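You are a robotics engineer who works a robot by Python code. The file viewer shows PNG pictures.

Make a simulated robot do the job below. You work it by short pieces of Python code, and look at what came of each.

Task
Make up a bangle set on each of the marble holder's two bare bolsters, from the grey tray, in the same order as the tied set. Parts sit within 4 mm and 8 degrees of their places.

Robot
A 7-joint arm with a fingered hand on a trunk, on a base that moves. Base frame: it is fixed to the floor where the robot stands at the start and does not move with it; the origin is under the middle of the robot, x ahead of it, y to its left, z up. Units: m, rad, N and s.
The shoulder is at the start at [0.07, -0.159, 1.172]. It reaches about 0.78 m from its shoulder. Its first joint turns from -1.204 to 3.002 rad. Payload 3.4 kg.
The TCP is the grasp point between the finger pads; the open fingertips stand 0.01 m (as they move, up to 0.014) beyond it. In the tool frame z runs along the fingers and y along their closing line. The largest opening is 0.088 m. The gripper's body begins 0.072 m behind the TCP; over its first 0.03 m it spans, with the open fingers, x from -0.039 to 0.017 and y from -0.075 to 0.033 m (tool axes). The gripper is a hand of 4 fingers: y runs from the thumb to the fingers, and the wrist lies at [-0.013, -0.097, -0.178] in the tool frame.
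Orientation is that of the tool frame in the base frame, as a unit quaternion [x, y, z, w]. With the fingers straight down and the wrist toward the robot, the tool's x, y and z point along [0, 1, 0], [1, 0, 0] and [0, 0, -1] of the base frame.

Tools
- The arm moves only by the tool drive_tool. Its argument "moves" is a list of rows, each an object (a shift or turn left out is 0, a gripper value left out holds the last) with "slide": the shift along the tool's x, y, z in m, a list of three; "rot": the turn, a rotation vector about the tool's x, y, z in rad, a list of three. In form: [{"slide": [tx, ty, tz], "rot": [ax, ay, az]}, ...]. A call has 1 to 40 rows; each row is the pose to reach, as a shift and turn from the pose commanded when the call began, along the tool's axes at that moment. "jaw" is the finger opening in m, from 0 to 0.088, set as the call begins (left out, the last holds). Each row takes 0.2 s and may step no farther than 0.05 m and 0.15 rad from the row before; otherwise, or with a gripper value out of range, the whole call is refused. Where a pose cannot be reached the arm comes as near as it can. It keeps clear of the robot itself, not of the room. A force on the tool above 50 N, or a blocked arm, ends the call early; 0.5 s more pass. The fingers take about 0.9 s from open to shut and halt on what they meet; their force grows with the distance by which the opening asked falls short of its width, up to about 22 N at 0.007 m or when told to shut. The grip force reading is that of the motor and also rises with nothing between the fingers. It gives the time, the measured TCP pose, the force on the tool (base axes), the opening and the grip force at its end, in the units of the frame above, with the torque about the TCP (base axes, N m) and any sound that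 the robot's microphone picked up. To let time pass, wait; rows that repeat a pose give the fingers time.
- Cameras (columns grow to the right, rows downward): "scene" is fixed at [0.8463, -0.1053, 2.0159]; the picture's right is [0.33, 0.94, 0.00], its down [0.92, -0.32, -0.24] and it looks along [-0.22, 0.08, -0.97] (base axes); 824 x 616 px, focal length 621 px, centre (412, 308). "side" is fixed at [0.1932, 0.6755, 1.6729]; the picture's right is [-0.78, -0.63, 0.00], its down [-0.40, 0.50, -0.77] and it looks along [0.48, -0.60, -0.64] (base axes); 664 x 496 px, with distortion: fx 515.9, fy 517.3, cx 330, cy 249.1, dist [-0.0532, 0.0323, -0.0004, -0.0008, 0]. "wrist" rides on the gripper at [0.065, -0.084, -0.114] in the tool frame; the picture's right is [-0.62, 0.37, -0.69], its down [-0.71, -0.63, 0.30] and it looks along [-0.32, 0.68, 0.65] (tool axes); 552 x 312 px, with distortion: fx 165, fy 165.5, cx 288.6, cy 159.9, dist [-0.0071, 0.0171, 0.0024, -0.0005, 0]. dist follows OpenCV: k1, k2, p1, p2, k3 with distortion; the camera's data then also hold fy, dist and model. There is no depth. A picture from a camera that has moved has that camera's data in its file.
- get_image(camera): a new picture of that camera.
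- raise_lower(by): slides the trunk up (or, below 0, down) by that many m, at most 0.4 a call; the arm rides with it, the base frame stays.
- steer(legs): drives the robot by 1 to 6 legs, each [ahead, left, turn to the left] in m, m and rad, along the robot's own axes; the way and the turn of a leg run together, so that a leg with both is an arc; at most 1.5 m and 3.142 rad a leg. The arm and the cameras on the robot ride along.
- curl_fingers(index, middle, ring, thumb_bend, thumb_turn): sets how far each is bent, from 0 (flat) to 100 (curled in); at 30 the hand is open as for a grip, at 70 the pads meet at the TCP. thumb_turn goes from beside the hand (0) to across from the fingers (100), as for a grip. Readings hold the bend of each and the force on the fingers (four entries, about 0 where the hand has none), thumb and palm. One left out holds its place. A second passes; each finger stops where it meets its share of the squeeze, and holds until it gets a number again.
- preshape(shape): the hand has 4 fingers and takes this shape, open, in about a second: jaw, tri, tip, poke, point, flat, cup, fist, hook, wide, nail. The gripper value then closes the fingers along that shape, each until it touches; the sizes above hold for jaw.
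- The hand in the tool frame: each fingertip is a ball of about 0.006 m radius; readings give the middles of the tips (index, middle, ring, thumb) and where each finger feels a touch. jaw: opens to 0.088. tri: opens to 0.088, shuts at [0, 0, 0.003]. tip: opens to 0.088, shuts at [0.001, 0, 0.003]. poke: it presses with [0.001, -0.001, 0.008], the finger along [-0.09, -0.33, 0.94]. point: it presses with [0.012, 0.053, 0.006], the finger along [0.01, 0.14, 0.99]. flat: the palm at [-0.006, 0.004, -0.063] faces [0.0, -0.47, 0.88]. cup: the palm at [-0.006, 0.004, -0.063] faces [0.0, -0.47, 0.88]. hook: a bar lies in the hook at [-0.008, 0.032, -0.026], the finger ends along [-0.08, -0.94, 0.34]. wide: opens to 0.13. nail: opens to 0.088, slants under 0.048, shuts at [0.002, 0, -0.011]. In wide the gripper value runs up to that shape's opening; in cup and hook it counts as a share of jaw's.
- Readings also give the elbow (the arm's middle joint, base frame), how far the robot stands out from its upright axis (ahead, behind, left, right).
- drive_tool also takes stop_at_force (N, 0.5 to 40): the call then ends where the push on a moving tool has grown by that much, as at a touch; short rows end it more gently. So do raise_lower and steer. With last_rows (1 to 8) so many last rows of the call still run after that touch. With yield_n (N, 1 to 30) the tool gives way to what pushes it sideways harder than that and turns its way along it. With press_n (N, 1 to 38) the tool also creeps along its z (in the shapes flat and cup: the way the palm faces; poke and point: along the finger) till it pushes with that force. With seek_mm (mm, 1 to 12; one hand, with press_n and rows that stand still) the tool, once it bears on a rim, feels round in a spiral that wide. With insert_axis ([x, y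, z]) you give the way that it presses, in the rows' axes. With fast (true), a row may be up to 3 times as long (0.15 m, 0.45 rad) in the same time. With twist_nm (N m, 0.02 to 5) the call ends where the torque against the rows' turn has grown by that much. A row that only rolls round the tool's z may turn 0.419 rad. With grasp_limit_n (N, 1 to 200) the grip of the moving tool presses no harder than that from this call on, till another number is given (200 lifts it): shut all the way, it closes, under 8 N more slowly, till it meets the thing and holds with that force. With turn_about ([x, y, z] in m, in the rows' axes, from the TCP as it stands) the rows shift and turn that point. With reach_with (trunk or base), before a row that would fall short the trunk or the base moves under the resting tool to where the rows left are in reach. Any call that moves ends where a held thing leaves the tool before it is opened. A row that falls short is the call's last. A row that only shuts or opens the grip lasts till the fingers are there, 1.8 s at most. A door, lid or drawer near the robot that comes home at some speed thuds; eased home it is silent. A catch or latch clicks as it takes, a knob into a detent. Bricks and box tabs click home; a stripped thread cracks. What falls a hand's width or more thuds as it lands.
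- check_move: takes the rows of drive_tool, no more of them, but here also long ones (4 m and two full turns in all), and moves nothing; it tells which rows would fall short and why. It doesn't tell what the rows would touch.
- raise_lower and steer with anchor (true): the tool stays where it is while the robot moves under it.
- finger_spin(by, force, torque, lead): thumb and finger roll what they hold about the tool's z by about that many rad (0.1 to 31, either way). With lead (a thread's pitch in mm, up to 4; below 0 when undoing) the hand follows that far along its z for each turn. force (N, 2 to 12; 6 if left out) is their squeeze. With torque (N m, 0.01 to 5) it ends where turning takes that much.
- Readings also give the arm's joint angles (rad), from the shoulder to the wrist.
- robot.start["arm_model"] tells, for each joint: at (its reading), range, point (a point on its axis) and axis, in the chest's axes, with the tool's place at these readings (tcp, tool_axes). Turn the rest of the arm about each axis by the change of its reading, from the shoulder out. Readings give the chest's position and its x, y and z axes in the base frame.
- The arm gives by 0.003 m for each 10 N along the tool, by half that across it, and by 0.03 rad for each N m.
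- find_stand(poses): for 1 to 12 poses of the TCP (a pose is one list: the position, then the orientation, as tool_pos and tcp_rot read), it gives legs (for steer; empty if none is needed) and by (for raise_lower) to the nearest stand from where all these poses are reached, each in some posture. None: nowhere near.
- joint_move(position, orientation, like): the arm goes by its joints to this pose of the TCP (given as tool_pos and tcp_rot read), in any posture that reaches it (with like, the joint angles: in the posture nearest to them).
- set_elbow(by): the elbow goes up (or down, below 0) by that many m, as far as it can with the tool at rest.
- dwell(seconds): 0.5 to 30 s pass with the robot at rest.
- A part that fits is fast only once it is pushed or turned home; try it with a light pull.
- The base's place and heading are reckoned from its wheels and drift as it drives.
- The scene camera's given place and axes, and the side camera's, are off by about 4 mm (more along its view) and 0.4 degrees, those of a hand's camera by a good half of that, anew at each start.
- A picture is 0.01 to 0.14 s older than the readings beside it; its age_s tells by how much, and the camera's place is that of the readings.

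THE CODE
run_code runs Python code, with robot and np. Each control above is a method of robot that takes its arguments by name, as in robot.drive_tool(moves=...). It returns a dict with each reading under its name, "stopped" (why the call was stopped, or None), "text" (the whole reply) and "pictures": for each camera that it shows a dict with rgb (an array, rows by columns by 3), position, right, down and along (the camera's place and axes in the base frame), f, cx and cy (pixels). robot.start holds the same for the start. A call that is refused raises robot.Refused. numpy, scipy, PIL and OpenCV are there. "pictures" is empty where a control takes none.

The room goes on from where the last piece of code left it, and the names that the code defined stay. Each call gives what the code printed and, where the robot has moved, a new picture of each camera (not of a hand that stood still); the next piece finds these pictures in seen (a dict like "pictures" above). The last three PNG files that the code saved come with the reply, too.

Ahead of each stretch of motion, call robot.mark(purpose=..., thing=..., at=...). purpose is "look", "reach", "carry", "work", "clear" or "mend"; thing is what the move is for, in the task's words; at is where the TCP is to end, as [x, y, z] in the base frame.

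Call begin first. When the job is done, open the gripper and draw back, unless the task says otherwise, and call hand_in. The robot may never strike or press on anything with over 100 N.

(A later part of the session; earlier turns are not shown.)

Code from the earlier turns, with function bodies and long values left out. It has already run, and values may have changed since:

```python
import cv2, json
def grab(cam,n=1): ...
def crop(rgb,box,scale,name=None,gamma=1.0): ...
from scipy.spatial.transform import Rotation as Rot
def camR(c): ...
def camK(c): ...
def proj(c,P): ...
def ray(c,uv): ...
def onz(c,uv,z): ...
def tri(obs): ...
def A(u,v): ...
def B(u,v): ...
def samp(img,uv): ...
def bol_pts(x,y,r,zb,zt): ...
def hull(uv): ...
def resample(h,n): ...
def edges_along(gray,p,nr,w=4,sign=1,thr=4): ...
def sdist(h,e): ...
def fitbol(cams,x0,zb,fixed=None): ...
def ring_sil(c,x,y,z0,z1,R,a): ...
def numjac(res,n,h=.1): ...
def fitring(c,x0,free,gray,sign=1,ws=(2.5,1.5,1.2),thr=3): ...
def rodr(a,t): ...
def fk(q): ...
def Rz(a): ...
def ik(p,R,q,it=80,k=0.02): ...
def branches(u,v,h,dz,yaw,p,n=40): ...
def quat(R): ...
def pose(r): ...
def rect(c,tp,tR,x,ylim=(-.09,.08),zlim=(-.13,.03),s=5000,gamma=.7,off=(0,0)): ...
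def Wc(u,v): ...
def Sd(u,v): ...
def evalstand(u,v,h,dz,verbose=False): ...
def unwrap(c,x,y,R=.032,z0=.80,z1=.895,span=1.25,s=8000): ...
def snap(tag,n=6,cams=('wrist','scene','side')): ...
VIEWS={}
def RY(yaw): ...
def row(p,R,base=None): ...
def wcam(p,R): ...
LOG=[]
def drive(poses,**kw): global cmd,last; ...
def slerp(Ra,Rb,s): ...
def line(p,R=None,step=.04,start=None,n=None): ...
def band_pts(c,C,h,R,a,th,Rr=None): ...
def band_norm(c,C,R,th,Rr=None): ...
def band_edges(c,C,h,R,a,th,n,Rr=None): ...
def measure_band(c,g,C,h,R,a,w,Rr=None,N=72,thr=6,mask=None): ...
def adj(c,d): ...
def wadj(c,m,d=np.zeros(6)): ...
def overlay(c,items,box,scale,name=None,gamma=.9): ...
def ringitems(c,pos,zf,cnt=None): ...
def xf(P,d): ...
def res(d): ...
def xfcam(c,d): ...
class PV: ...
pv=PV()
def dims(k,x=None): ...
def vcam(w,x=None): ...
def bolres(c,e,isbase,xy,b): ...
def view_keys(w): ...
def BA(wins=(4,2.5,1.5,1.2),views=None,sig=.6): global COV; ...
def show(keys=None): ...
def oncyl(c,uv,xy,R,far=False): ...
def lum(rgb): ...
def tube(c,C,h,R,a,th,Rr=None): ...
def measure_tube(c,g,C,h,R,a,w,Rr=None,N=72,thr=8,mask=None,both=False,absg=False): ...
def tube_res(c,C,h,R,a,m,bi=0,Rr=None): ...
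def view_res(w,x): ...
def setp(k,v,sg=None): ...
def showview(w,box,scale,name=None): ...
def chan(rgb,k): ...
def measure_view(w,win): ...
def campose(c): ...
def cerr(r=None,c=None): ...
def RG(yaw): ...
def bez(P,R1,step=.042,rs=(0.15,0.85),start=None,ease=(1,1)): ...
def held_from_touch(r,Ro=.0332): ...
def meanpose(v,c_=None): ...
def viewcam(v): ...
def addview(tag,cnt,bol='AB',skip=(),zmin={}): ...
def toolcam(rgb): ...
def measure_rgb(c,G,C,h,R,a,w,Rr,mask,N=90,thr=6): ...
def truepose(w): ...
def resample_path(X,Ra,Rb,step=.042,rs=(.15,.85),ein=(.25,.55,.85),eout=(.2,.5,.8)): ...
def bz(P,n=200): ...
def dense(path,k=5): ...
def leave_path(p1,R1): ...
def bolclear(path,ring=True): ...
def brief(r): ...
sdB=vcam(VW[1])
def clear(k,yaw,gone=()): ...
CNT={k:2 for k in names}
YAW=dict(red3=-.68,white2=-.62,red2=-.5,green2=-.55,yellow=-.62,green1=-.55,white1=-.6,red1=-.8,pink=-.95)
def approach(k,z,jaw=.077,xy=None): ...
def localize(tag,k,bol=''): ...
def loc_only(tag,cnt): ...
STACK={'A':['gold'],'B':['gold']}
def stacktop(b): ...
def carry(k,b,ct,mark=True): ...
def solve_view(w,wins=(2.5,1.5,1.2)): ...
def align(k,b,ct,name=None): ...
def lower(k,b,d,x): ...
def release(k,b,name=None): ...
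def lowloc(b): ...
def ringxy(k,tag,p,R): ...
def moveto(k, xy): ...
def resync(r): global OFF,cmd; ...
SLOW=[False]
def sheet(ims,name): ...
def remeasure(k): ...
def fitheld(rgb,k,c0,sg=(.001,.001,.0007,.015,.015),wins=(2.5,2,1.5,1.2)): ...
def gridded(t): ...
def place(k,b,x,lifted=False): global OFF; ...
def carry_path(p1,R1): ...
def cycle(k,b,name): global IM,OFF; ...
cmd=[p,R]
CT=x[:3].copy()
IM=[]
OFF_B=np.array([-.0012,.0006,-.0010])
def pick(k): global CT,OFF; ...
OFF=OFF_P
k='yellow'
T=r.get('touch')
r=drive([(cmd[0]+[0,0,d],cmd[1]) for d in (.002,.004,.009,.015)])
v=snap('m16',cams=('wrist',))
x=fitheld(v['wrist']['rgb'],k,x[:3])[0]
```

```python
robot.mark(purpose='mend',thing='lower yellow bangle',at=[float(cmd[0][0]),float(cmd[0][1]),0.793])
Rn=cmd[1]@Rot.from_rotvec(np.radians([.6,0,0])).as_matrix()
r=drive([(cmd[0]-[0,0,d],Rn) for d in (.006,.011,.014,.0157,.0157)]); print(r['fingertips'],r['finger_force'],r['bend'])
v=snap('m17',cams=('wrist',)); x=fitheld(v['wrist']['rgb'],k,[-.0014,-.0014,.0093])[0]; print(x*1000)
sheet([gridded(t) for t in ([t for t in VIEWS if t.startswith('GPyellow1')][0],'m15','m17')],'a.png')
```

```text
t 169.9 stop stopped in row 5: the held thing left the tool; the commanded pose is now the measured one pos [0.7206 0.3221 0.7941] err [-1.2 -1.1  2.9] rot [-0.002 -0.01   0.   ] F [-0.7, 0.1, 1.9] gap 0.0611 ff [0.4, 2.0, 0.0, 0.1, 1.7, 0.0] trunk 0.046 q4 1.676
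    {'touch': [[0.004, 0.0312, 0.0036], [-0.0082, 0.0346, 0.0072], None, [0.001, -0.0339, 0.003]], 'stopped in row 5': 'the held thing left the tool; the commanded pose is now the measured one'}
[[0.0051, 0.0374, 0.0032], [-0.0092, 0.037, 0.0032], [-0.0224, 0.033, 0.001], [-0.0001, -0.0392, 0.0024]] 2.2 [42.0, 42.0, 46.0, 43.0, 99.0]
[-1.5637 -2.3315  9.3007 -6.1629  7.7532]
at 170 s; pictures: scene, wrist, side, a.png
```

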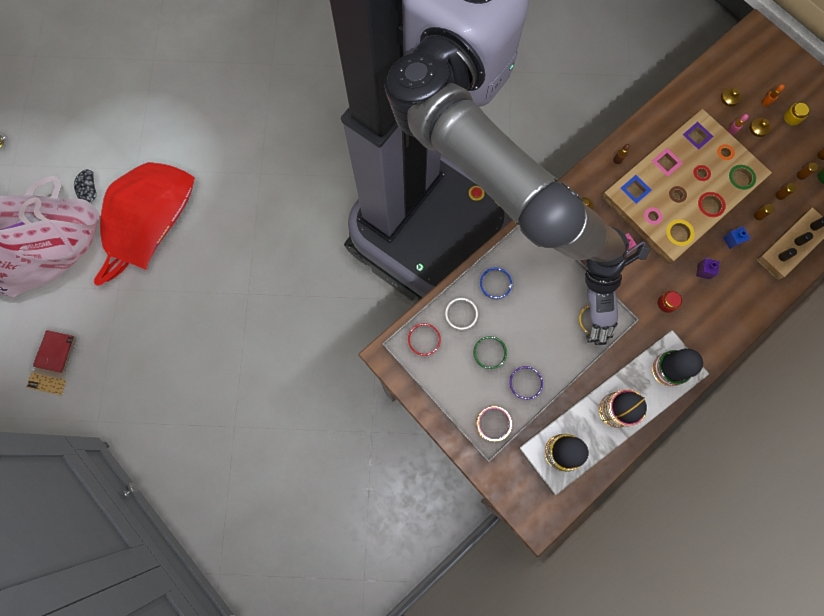

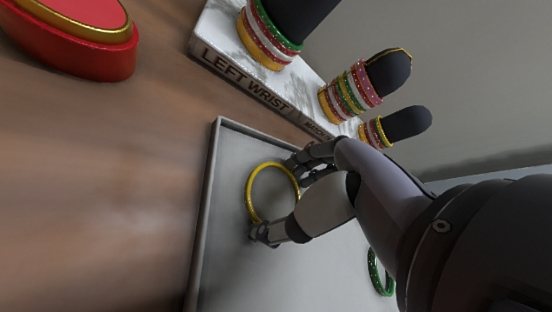

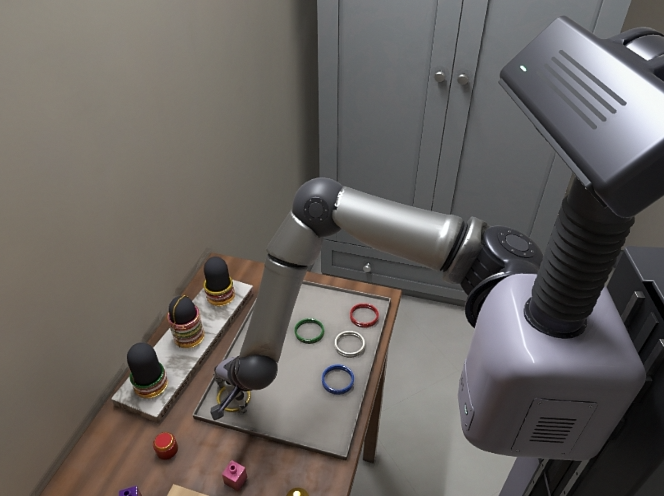

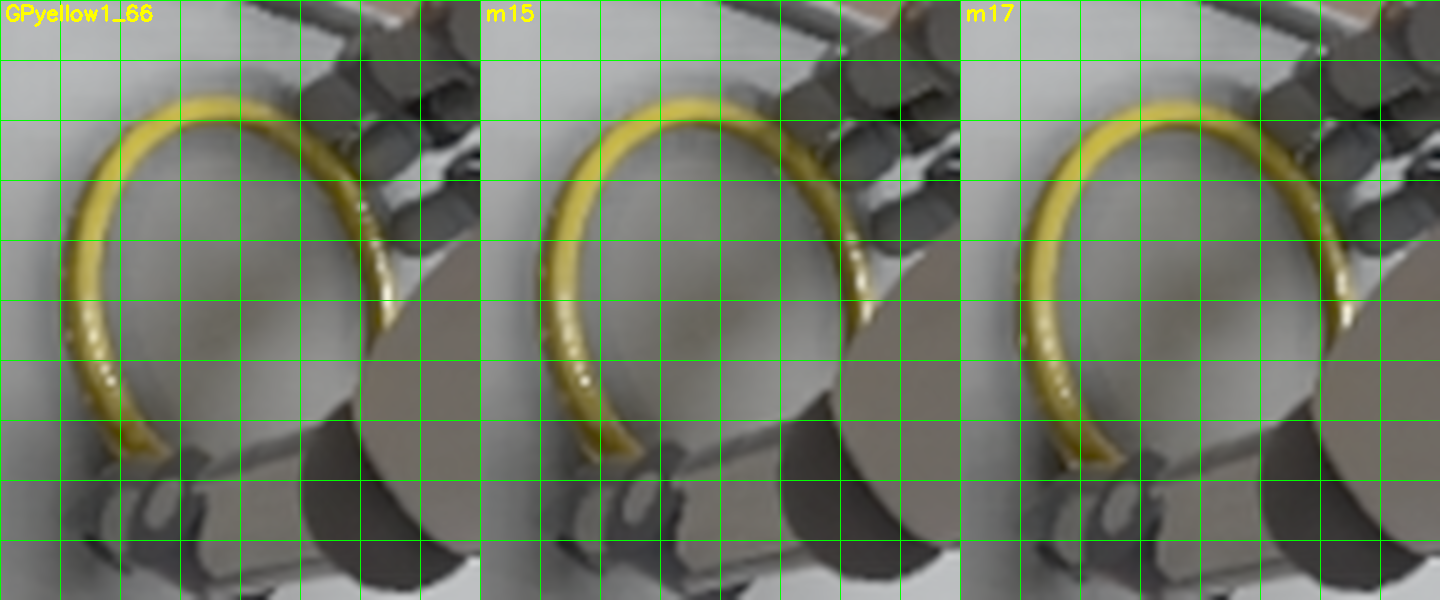

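```python
v=snap('m18'); cmd=list(meanpose(v)); print(Rot.from_matrix(RY(YAW[k]).T@cmd[1]).as_rotvec(degrees=True))
r=drive([(cmd[0]-[0,0,.0015],cmd[1])]*2); print(r['fingertips'],r['finger_force'],r['bend'])
v=snap('m19',cams=('wrist',)); x=fitheld(v['wrist']['rgb'],k,[-.0014,-.002,.0092])[0]; print(x*1000)
```

```text
[-0.2804 -0.1158 -0.0662]
t 170.4 stop None pos [0.7203 0.3222 0.794 ] err [-0.5 -0.2  1.6] rot [-0.    -0.001 -0.001] F [-0.5, 0.0, 3.9] gap 0.0611 ff [0.6, 3.1, 0.0, 0.0, 1.3, 0.0] trunk 0.046 q4 1.676
    {'touch': [[0.0044, 0.0316, 0.0039], [-0.0085, 0.0362, 0.0076], None, [0.0011, -0.0338, 0.0033]]}
[[0.0051, 0.0374, 0.0032], [-0.0092, 0.037, 0.0032], [-0.0224, 0.033, 0.001], [-0.0001, -0.0392, 0.0024]] 1.7 [42.0, 42.0, 46.0, 43.0, 99.0]
[-1.4985 -2.1829  9.0655 -3.2432  6.6767]
at 170 s; pictures: scene, wrist, side
```

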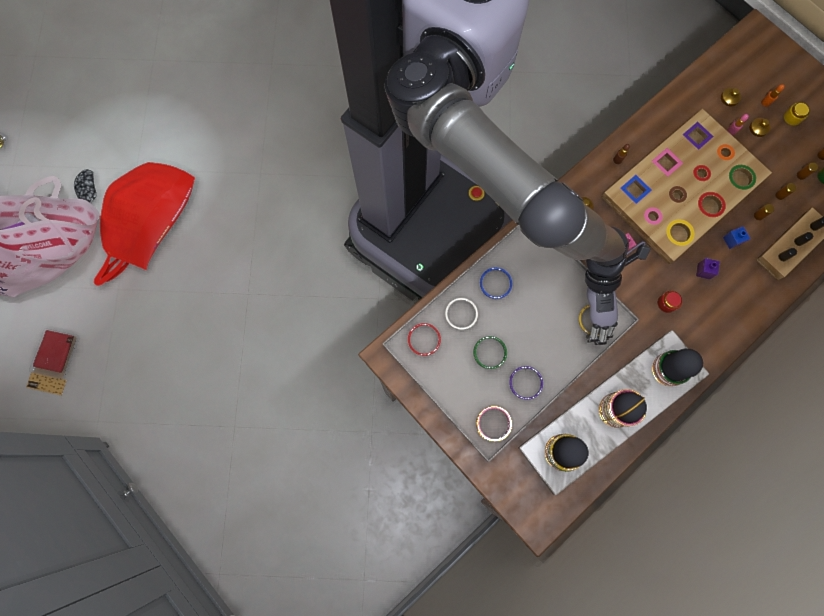

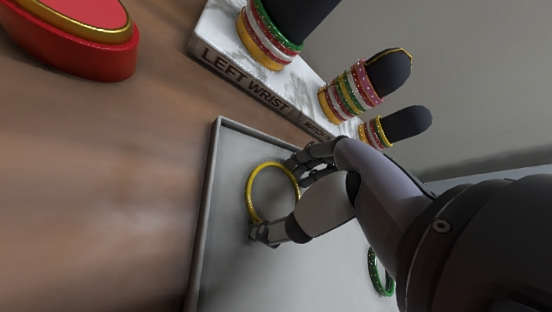

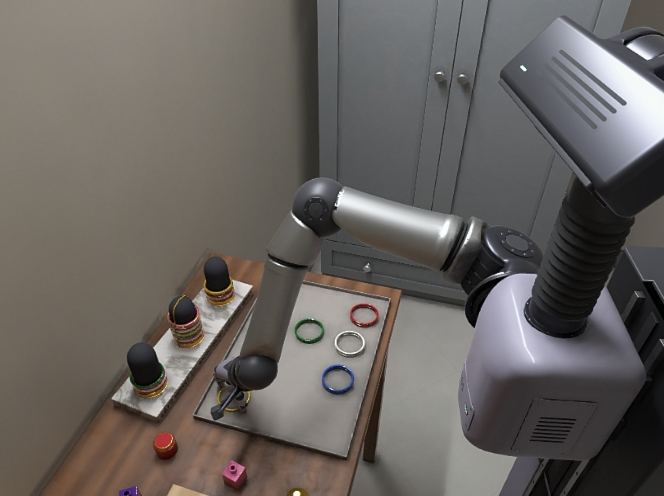

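```python
Rn=cmd[1]@Rot.from_rotvec(np.radians([-.45,0,0])).as_matrix()
r=drive([(cmd[0]-[0,0,.0008],Rn)]*2); print(r['fingertips'],r['finger_force'],r['bend'])
v=snap('m20',cams=('wrist',)); x=fitheld(v['wrist']['rgb'],k,[-.0014,-.002,.0092])[0]; print(x*1000)
```

```text
t 171.0 stop None pos [0.7204 0.3223 0.7938] err [-0.4 -0.1  2.2] rot [ 0.    -0.002  0.   ] F [-0.7, -0.9, 5.3] gap 0.0614 ff [0.6, 1.6, 0.0, 0.0, 5.0, 0.0] trunk 0.046 q4 1.676
    {'touch': [[0.0037, 0.0317, 0.0039], [-0.0078, 0.0348, 0.0067], None, [0.0035, -0.0418, 0.0075]]}
[[0.0051, 0.0374, 0.0032], [-0.0092, 0.037, 0.0032], [-0.0224, 0.033, 0.001], [-0.0001, -0.0392, 0.0024]] 3.5 [42.0, 42.0, 46.0, 43.0, 99.0]
[-1.7716 -1.8295  9.2233  6.6211  6.1723]
at 171 s; pictures: scene, wrist, side
```

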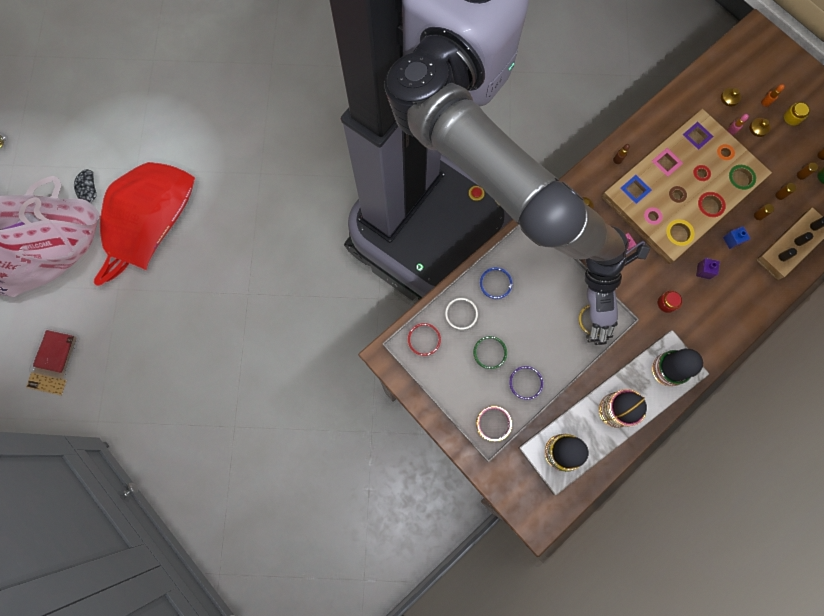

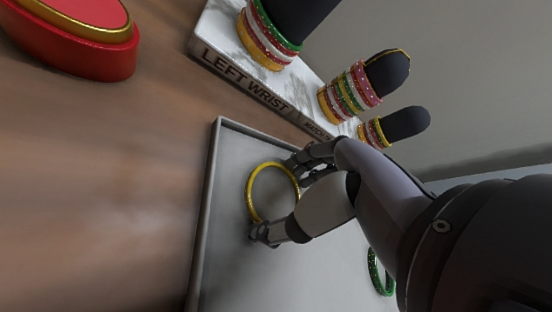

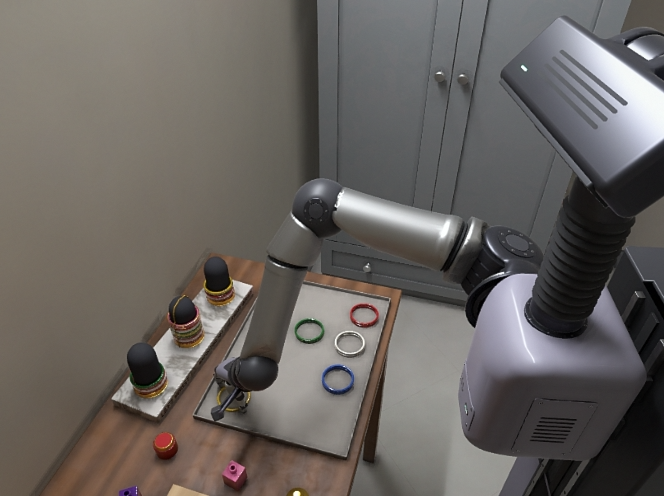

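```python
robot.mark(purpose='carry',thing='yellow bangle to the left-wrist bolster',at=[float(a) for a in np.r_[pv.g('B')+[.002,.004],.8625]])
r=drive([(cmd[0]+[0,0,d],cmd[1]) for d in (.0025,.005,.010,.015)]); print(r['fingertips'],r['finger_force'],r['bend'])
v=snap('m21',cams=('wrist',)); x=fitheld(v['wrist']['rgb'],k,[-.0014,-.002,.0092])[0]; print(x*1000)
sheet([gridded(t) for t in ('m20','m21','m16')],'a.png')
```

```text
t 172.3 stop None pos [0.7218 0.322  0.8052] err [ 1.  -0.4 -1.4] rot [-0.001 -0.     0.003] F [0.7, 0.1, -0.2] gap 0.0615 ff [0.5, 0.4, 0.1, 0.0, 1.0, 0.0] trunk 0.046 q4 1.709
    {'touch': [[0.0039, 0.0322, 0.0042], [-0.0087, 0.032, 0.0047], None, [0.0009, -0.0339, 0.0036]]}
[[0.0051, 0.0374, 0.0032], [-0.0092, 0.037, 0.0032], [-0.0224, 0.033, 0.001], [-0.0001, -0.0392, 0.0024]] 0.9 [42.0, 41.0, 46.0, 43.0, 99.0]
[-1.433  -2.4303  9.41    7.8176 32.2569]
at 172 s; pictures: scene, wrist, side, a.png
```

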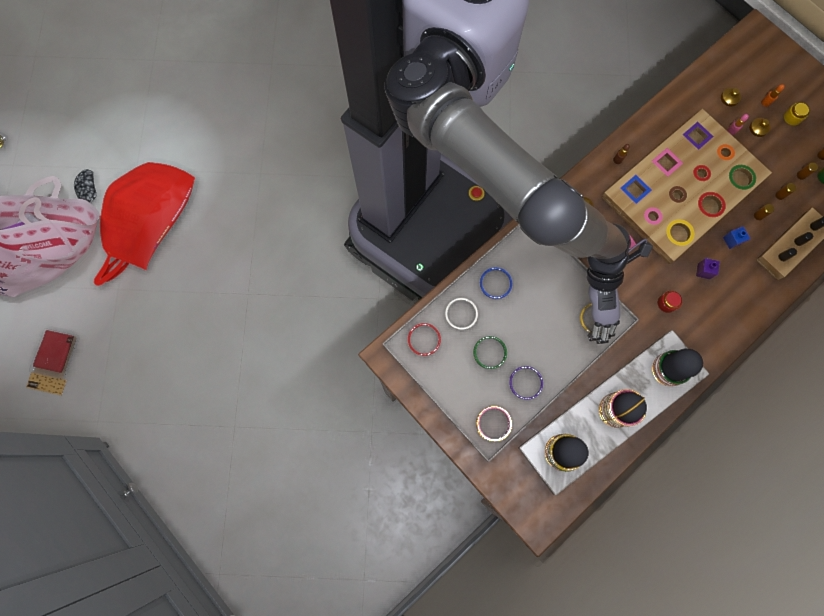

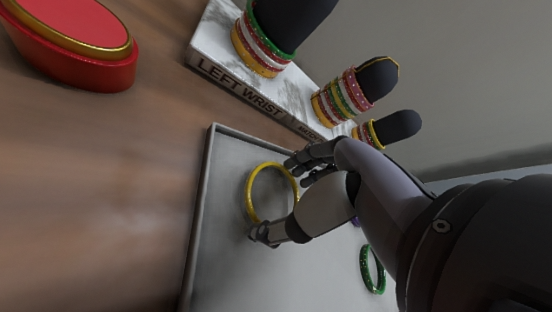

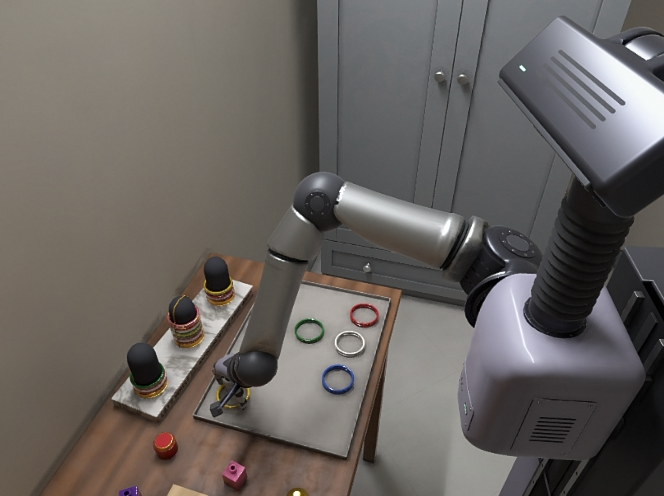

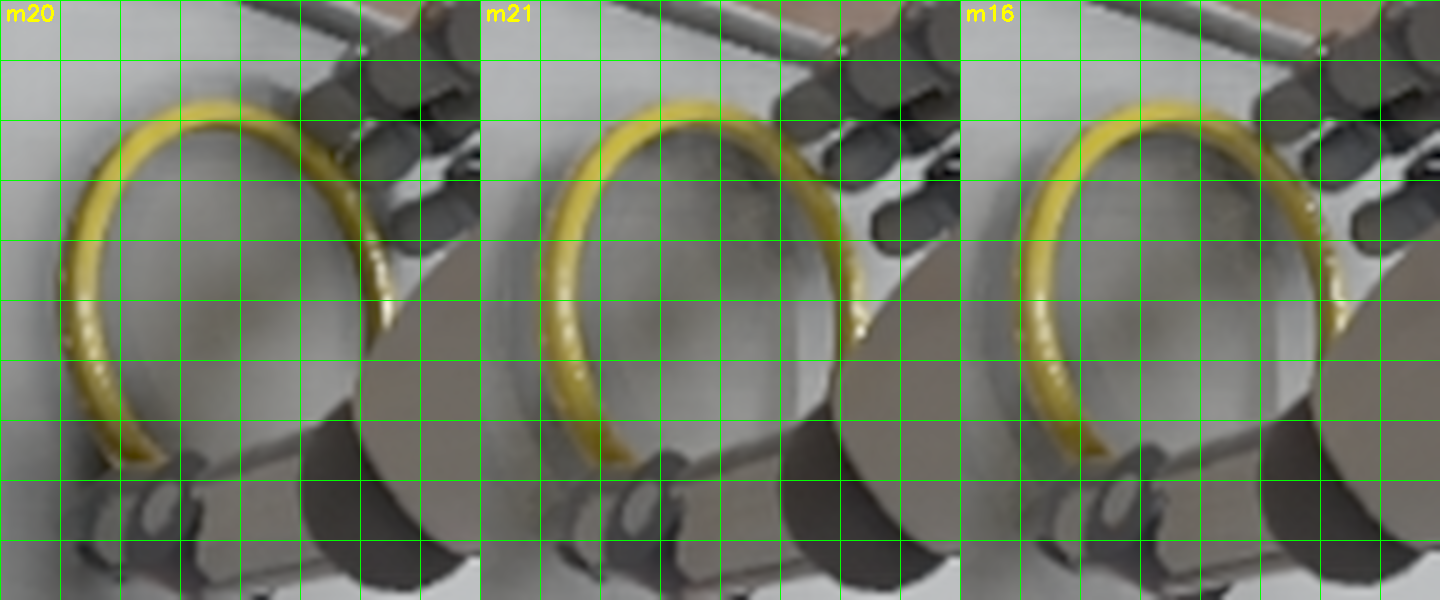

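```python
r=robot.dwell(seconds=1.2); last=r; brief(r)
v=snap('m22',cams=('wrist',)); x2=fitheld(v['wrist']['rgb'],k,[-.0014,-.002,.0092])[0]; print(x2*1000)
def shiftimg(t1,t2,box):
    a=VIEWS[t1]['wrist']['rgb'][box[1]:box[3],box[0]:box[2]]; b=VIEWS[t2]['wrist']['rgb'][box[1]:box[3],box[0]:box[2]]
    f=lambda z:(z.max(2)-z.min(2)).astype(np.float32)
    W=np.eye(2,3,dtype=np.float32); cv2.findTransformECC(f(a),f(b),W,cv2.MOTION_TRANSLATION,(3,100,1e-6),None,1); return W[:,2]
for box in ((241,170,262,205),(246,200,262,220),(255,157,285,175),(285,168,303,198)): print(box,shiftimg('m21','m22',box),shiftimg('m20','m21',box),shiftimg('m15','m16',box))
```

```text
t 173.5 stop None pos [0.722  0.322  0.8053] err [ 1.2 -0.4 -1.3] rot [-0.001 -0.     0.   ] F [0.26, 0.0, -0.1] gap 0.0615 ff [0.5, 0.4, 0.0, 0.0, 0.9, 0.1] trunk 0.046 q4 1.709
    {'touch': [[0.0043, 0.032, 0.0036], [-0.0082, 0.0317, 0.0052], None, [0.0014, -0.0338, 0.0034]]}
[-1.4072 -2.4015  9.3912  6.4876 32.5184]
(241, 170, 262, 205) [-0.016   0.0134] [-0.4926  0.3205] [-1.0308  0.7283]
(246, 200, 262, 220) [0.0115 0.0696] [-0.0647  2.3343] [-0.4629  2.32  ]
(255, 157, 285, 175) [ 0.0176 -0.0005] [-0.2632 -0.0525] [-0.9728  0.5316]
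(285, 168, 303, 198) [0.0097 0.0636] [-1.5141  0.0127] [-1.0134  1.6092]
at 174 s; pictures: scene, wrist, side
```

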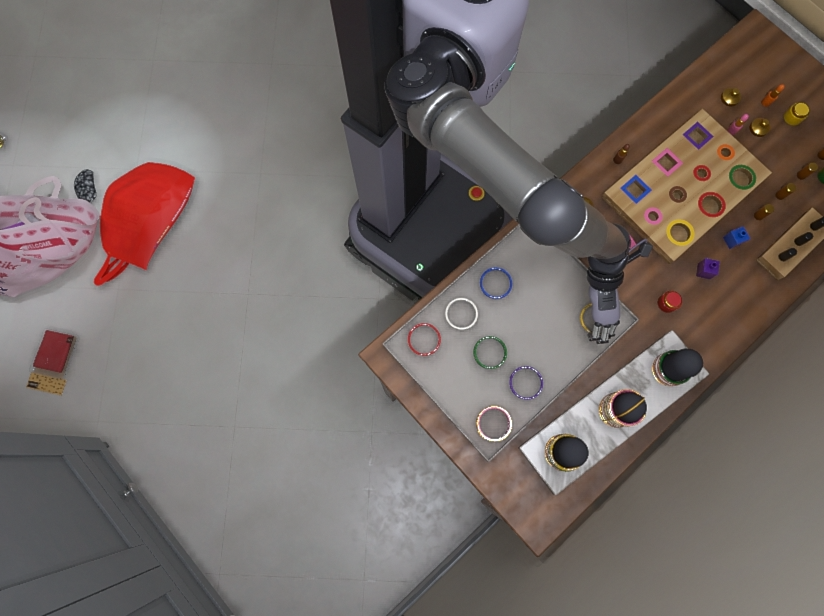

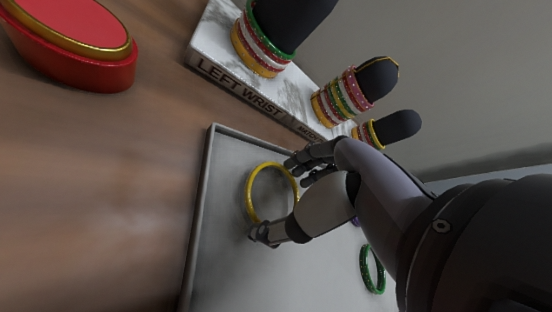

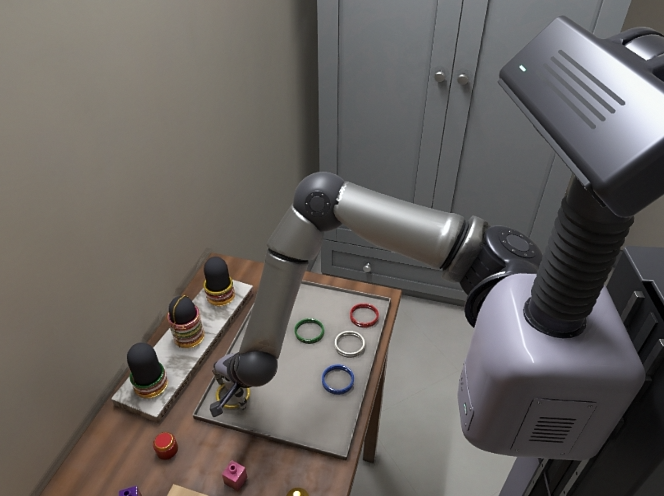

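```python
STEP=[.032]
def carry_path(p1,R1):
    p0=cmd[0]; d=np.r_[p1[:2]-p0[:2],0]; L=np.linalg.norm(d); d/=L
    pre=[(p0+[0,0,z],cmd[1]) for z in ((.0022,.0045,.009) if SLOW[0] else (.004,))]; p0=pre[-1][0]; a=p0+[0,0,.012]
    X=np.vstack([bz([p0,a],10),bz([a,np.r_[p0[:2],.95],p1-d*.07+[0,0,.05],p1+[0,0,.03],p1])[1:]])
    return pre+resample_path(X,cmd[1],R1,step=STEP[0],ein=(.3,.55,.8))
def place(k,b,x,lifted=False):
    global OFF
    OFF=OFF_B; SLOW[0]=CNT[k]==1 and not lifted; STEP[0]=.034 if CNT[k]==1 else .043; ct=.7*x[:3]+.3*CT
    r=carry(k,b,ct,mark=not lifted); assert r['stopped'] is None
    CNT[k]-=1
    d,x,im1=align(k,b,x[:3]); IM.append(im1); assert np.abs(d).max()<.0045 and r['finger forces'][4]>.5 and np.abs(x[3:]).max()<.1
    r=lower(k,b,d*.7,x); assert r['stopped'] is None
    im2=release(k,b)
    if CNT[k]==1:
        xy,n=remeasure(k)
        if np.linalg.norm(xy-pv.g(k))>.0025: print('!! lower bangle seems to have moved')
    return im1,im2
OFF_P=np.array([0,-.0003,0]); OFF_B=np.array([.0003,.0008,-.0005]); x=x2; CT=x[:3].copy(); TILT=Rot.from_rotvec(np.radians([-.6,-.1,0])).as_matrix()
IM=[]; im1,im2=place('yellow','B',x,lifted=True); sheet([cv2.resize(i,None,fx=.7,fy=.7,interpolation=cv2.INTER_AREA) for i in (im1,im2)],'a.png')
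```

```text
t 176.6 stop None pos [0.8631 0.4105 0.9339] err [-0.2 -0.1 -1.5] rot [-0.002  0.006 -0.001] F [0.2, 0.0, -0.6] gap 0.0615 ff [0.4, 0.4, 0.0, 0.0, 0.8, 0.0] trunk 0.046 q4 0.942
    {'touch': [[0.0041, 0.0327, 0.0039], [-0.0085, 0.0323, 0.0053], None, [0.0012, -0.0344, 0.0043]]}
align B bolster pts 31 0.2 held [-1.3 -2.5  9.4  4.7 37.8] 0.41 95 tool-cmd [-0.4  0.7 -1.9] need [0.8 0.1]
t 178.2 stop stopped in row 7: the held thing left the tool; the commanded pose is now the measured one pos [0.8641 0.411  0.8847] err [ 0.2  0.4 21.5] rot [ 0.001  0.003 -0.001] F [-0.3, 0.1, 0.2] gap 0.0598 ff [0.1, 0.0, 0.1, 0.0, 0.0, 0.0] trunk 0.046 q4 0.848
    {'stopped in row 7': 'the held thing left the tool; the commanded pose is now the measured one'}
Traceback (most recent call last):
  File "code79", line 21, in <module>
    IM=[]; im1,im2=place('yellow','B',x,lifted=True); sheet([cv2.resize(i,None,fx=.7,fy=.7,interpolation=cv2.INTER_AREA) for i in (im1,im2)],'a.png')
                   ~~~~~^^^^^^^^^^^^^^^^^^^^^^^^^^^^
  File "code79", line 14, in place
    r=lower(k,b,d*.7,x); assert r['stopped'] is None
                                ^^^^^^^^^^^^^^^^^^^^
AssertionError
at 178 s; pictures: scene, wrist, side
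```

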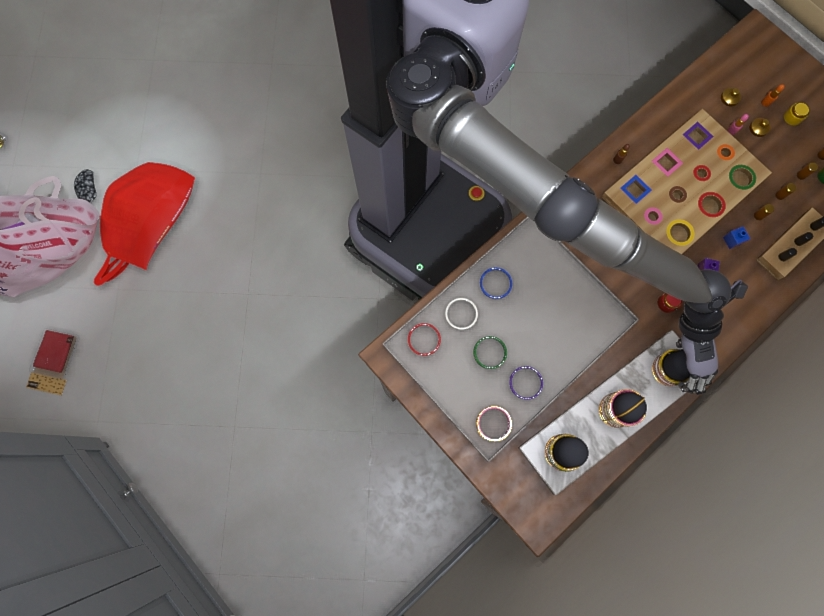

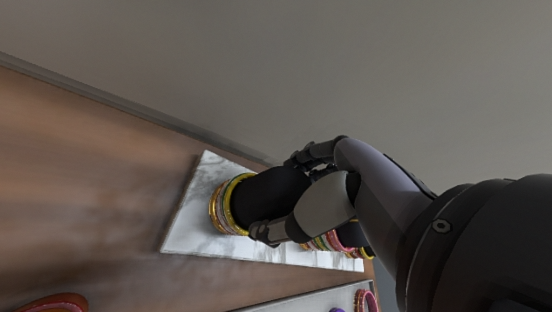

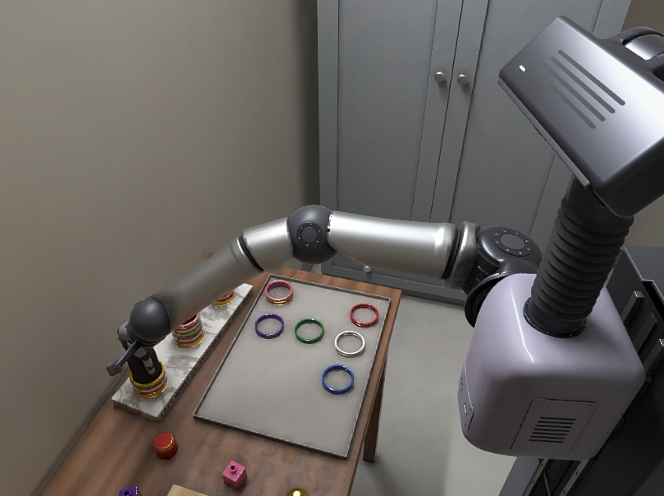

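```python
STACK['B'].append('yellow'); print(CNT,STACK); print([l for l in LOG[-1].split('\n') if 'sound' in l.lower()])
v=snap('slip2'); cmd=list(meanpose(v)); u=proj(sdB,np.r_[pv.g('B'),.85])[0].astype(int)
sheet([crop(v['wrist']['rgb'],(195,140,315,260),6,None,.6),crop(v['side']['rgb'],(u[0]-30,u[1]-25,u[0]+30,u[1]+35),12,None,.7)],'b.png')
robot.mark(purpose='clear',thing='yellow bangle on the left-wrist bolster',at=[float(cmd[0][0]),float(cmd[0][1]),0.935])
r=drive([tuple(cmd)],jaw=.077)
OFF_P=np.array([0,-.0006,.0003]); OFF_B=np.array([.0003,.0007,-.0001])
cycle('green1','A','a.png')
```

```text
{'red1': 2, 'white1': 2, 'blue': 2, 'red2': 0, 'gold': 0, 'green1': 2, 'green2': 0, 'red3': 0, 'pink': 2, 'purple': 2, 'white2': 0, 'yellow': 0} {'A': ['gold', 'red3', 'white2', 'red2', 'green2', 'yellow'], 'B': ['gold', 'red3', 'white2', 'red2', 'green2', 'yellow']}
[]
t 179.1 stop None pos [0.8642 0.4113 0.885 ] err [-0.3 -0.3 -0. ] rot [-0.001 -0.002 -0.   ] F [-0.18, 0.03, 0.11] gap 0.0739 ff [0.0, 0.0, 0.0, 0.0, 0.0, 0.0] trunk 0.046 q4 0.846
== green1 2 -> A
t 182.7 stop None pos [0.7111 0.0989 0.799 ] err [-0.7 -0.2  1.7] rot [ 0.001 -0.002  0.004] F [0.1, 0.9, 0.1] gap 0.0739 ff [0.0, 0.0, 0.1, 0.1, 0.0, 0.0] trunk 0.046 q4 2.114
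loc Pgreen12_79 n 164 res 0.08 tool [0.7124 0.0987 0.7988] tool-cmd [ 0.6 -0.4  1.5] ring in tool [-3.3 -1.9  9. ] sd [0.2 0.2 0.2]
ring green1 [0.7102 0.0957] shift [0. 0.] 39 0.12
   correction [-0.5 -0.2 -1.2] tilt [2.2 0.1 0. ]
t 183.8 stop None pos [0.7115 0.0991 0.7983] err [0.1 0.1 2.2] rot [0.001 0.    0.002] F [-0.03, 0.04, 0.38] gap 0.0632 ff [1.4, 1.6, 0.3, 0.0, 3.4, 0.1] trunk 0.046 q4 2.11
    {'touch': [[0.0035, 0.0343, 0.0035], [-0.0085, 0.035, 0.0023], None, [0.0016, -0.0319, 0.0033]]}
   held [-2.8 -0.2  7.7 18.2 18.3] 0.44 82 tips [[0.0048, 0.0382, 0.0028], [-0.0086, 0.0401, 0.003], [-0.0227, 0.0332, 0.0009], [0.0011, -0.0373, 0.0033]] 2.8
t 186.9 stop None pos [0.9378 0.1528 0.9335] err [ 0.5 -1.   0.2] rot [ 0.004 -0.003 -0.001] F [-0.2, -0.1, -0.2] gap 0.0633 ff [1.6, 1.4, 0.0, 0.1, 2.8, 0.0] trunk 0.046 q4 1.23
    {'touch': [[0.0044, 0.0334, 0.003], [-0.0071, 0.0348, 0.0033], None, [0.0018, -0.0325, 0.0033]]}
align A bolster pts 29 0.16 held [ -0.5  -0.2   7.8 -13.9  28. ] 0.22 102 tool-cmd [1.2 0.4 0. ] need [-1.5 -2. ]
t 188.8 stop None pos [0.9367 0.1533 0.8626] err [ 0.4  0.9 -0.2] rot [ 0.004 -0.003 -0.001] F [0.1, 0.6, 0.4] gap 0.0633 ff [1.6, 1.4, 0.0, 0.0, 2.9, 0.1] trunk 0.046 q4 1.143
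    {'touch': [[0.0052, 0.0343, 0.003], [-0.0075, 0.0354, 0.0028], None, [0.0003, -0.0314, 0.0023]]}
t 189.9 stop None pos [0.9366 0.1534 0.8625] err [ 0.3  1.  -0.3] rot [ 0.004 -0.003 -0.001] F [-0.11, 0.12, -0.17] gap 0.0767 ff [0.1, 0.0, 0.0, 0.0, 0.0, 0.1] trunk 0.046 q4 1.141
   remeasure scene green1 shift [ 0.7 -0.6] 146 0.2
at 190 s; pictures: scene, wrist, side, b.png, a.png
```

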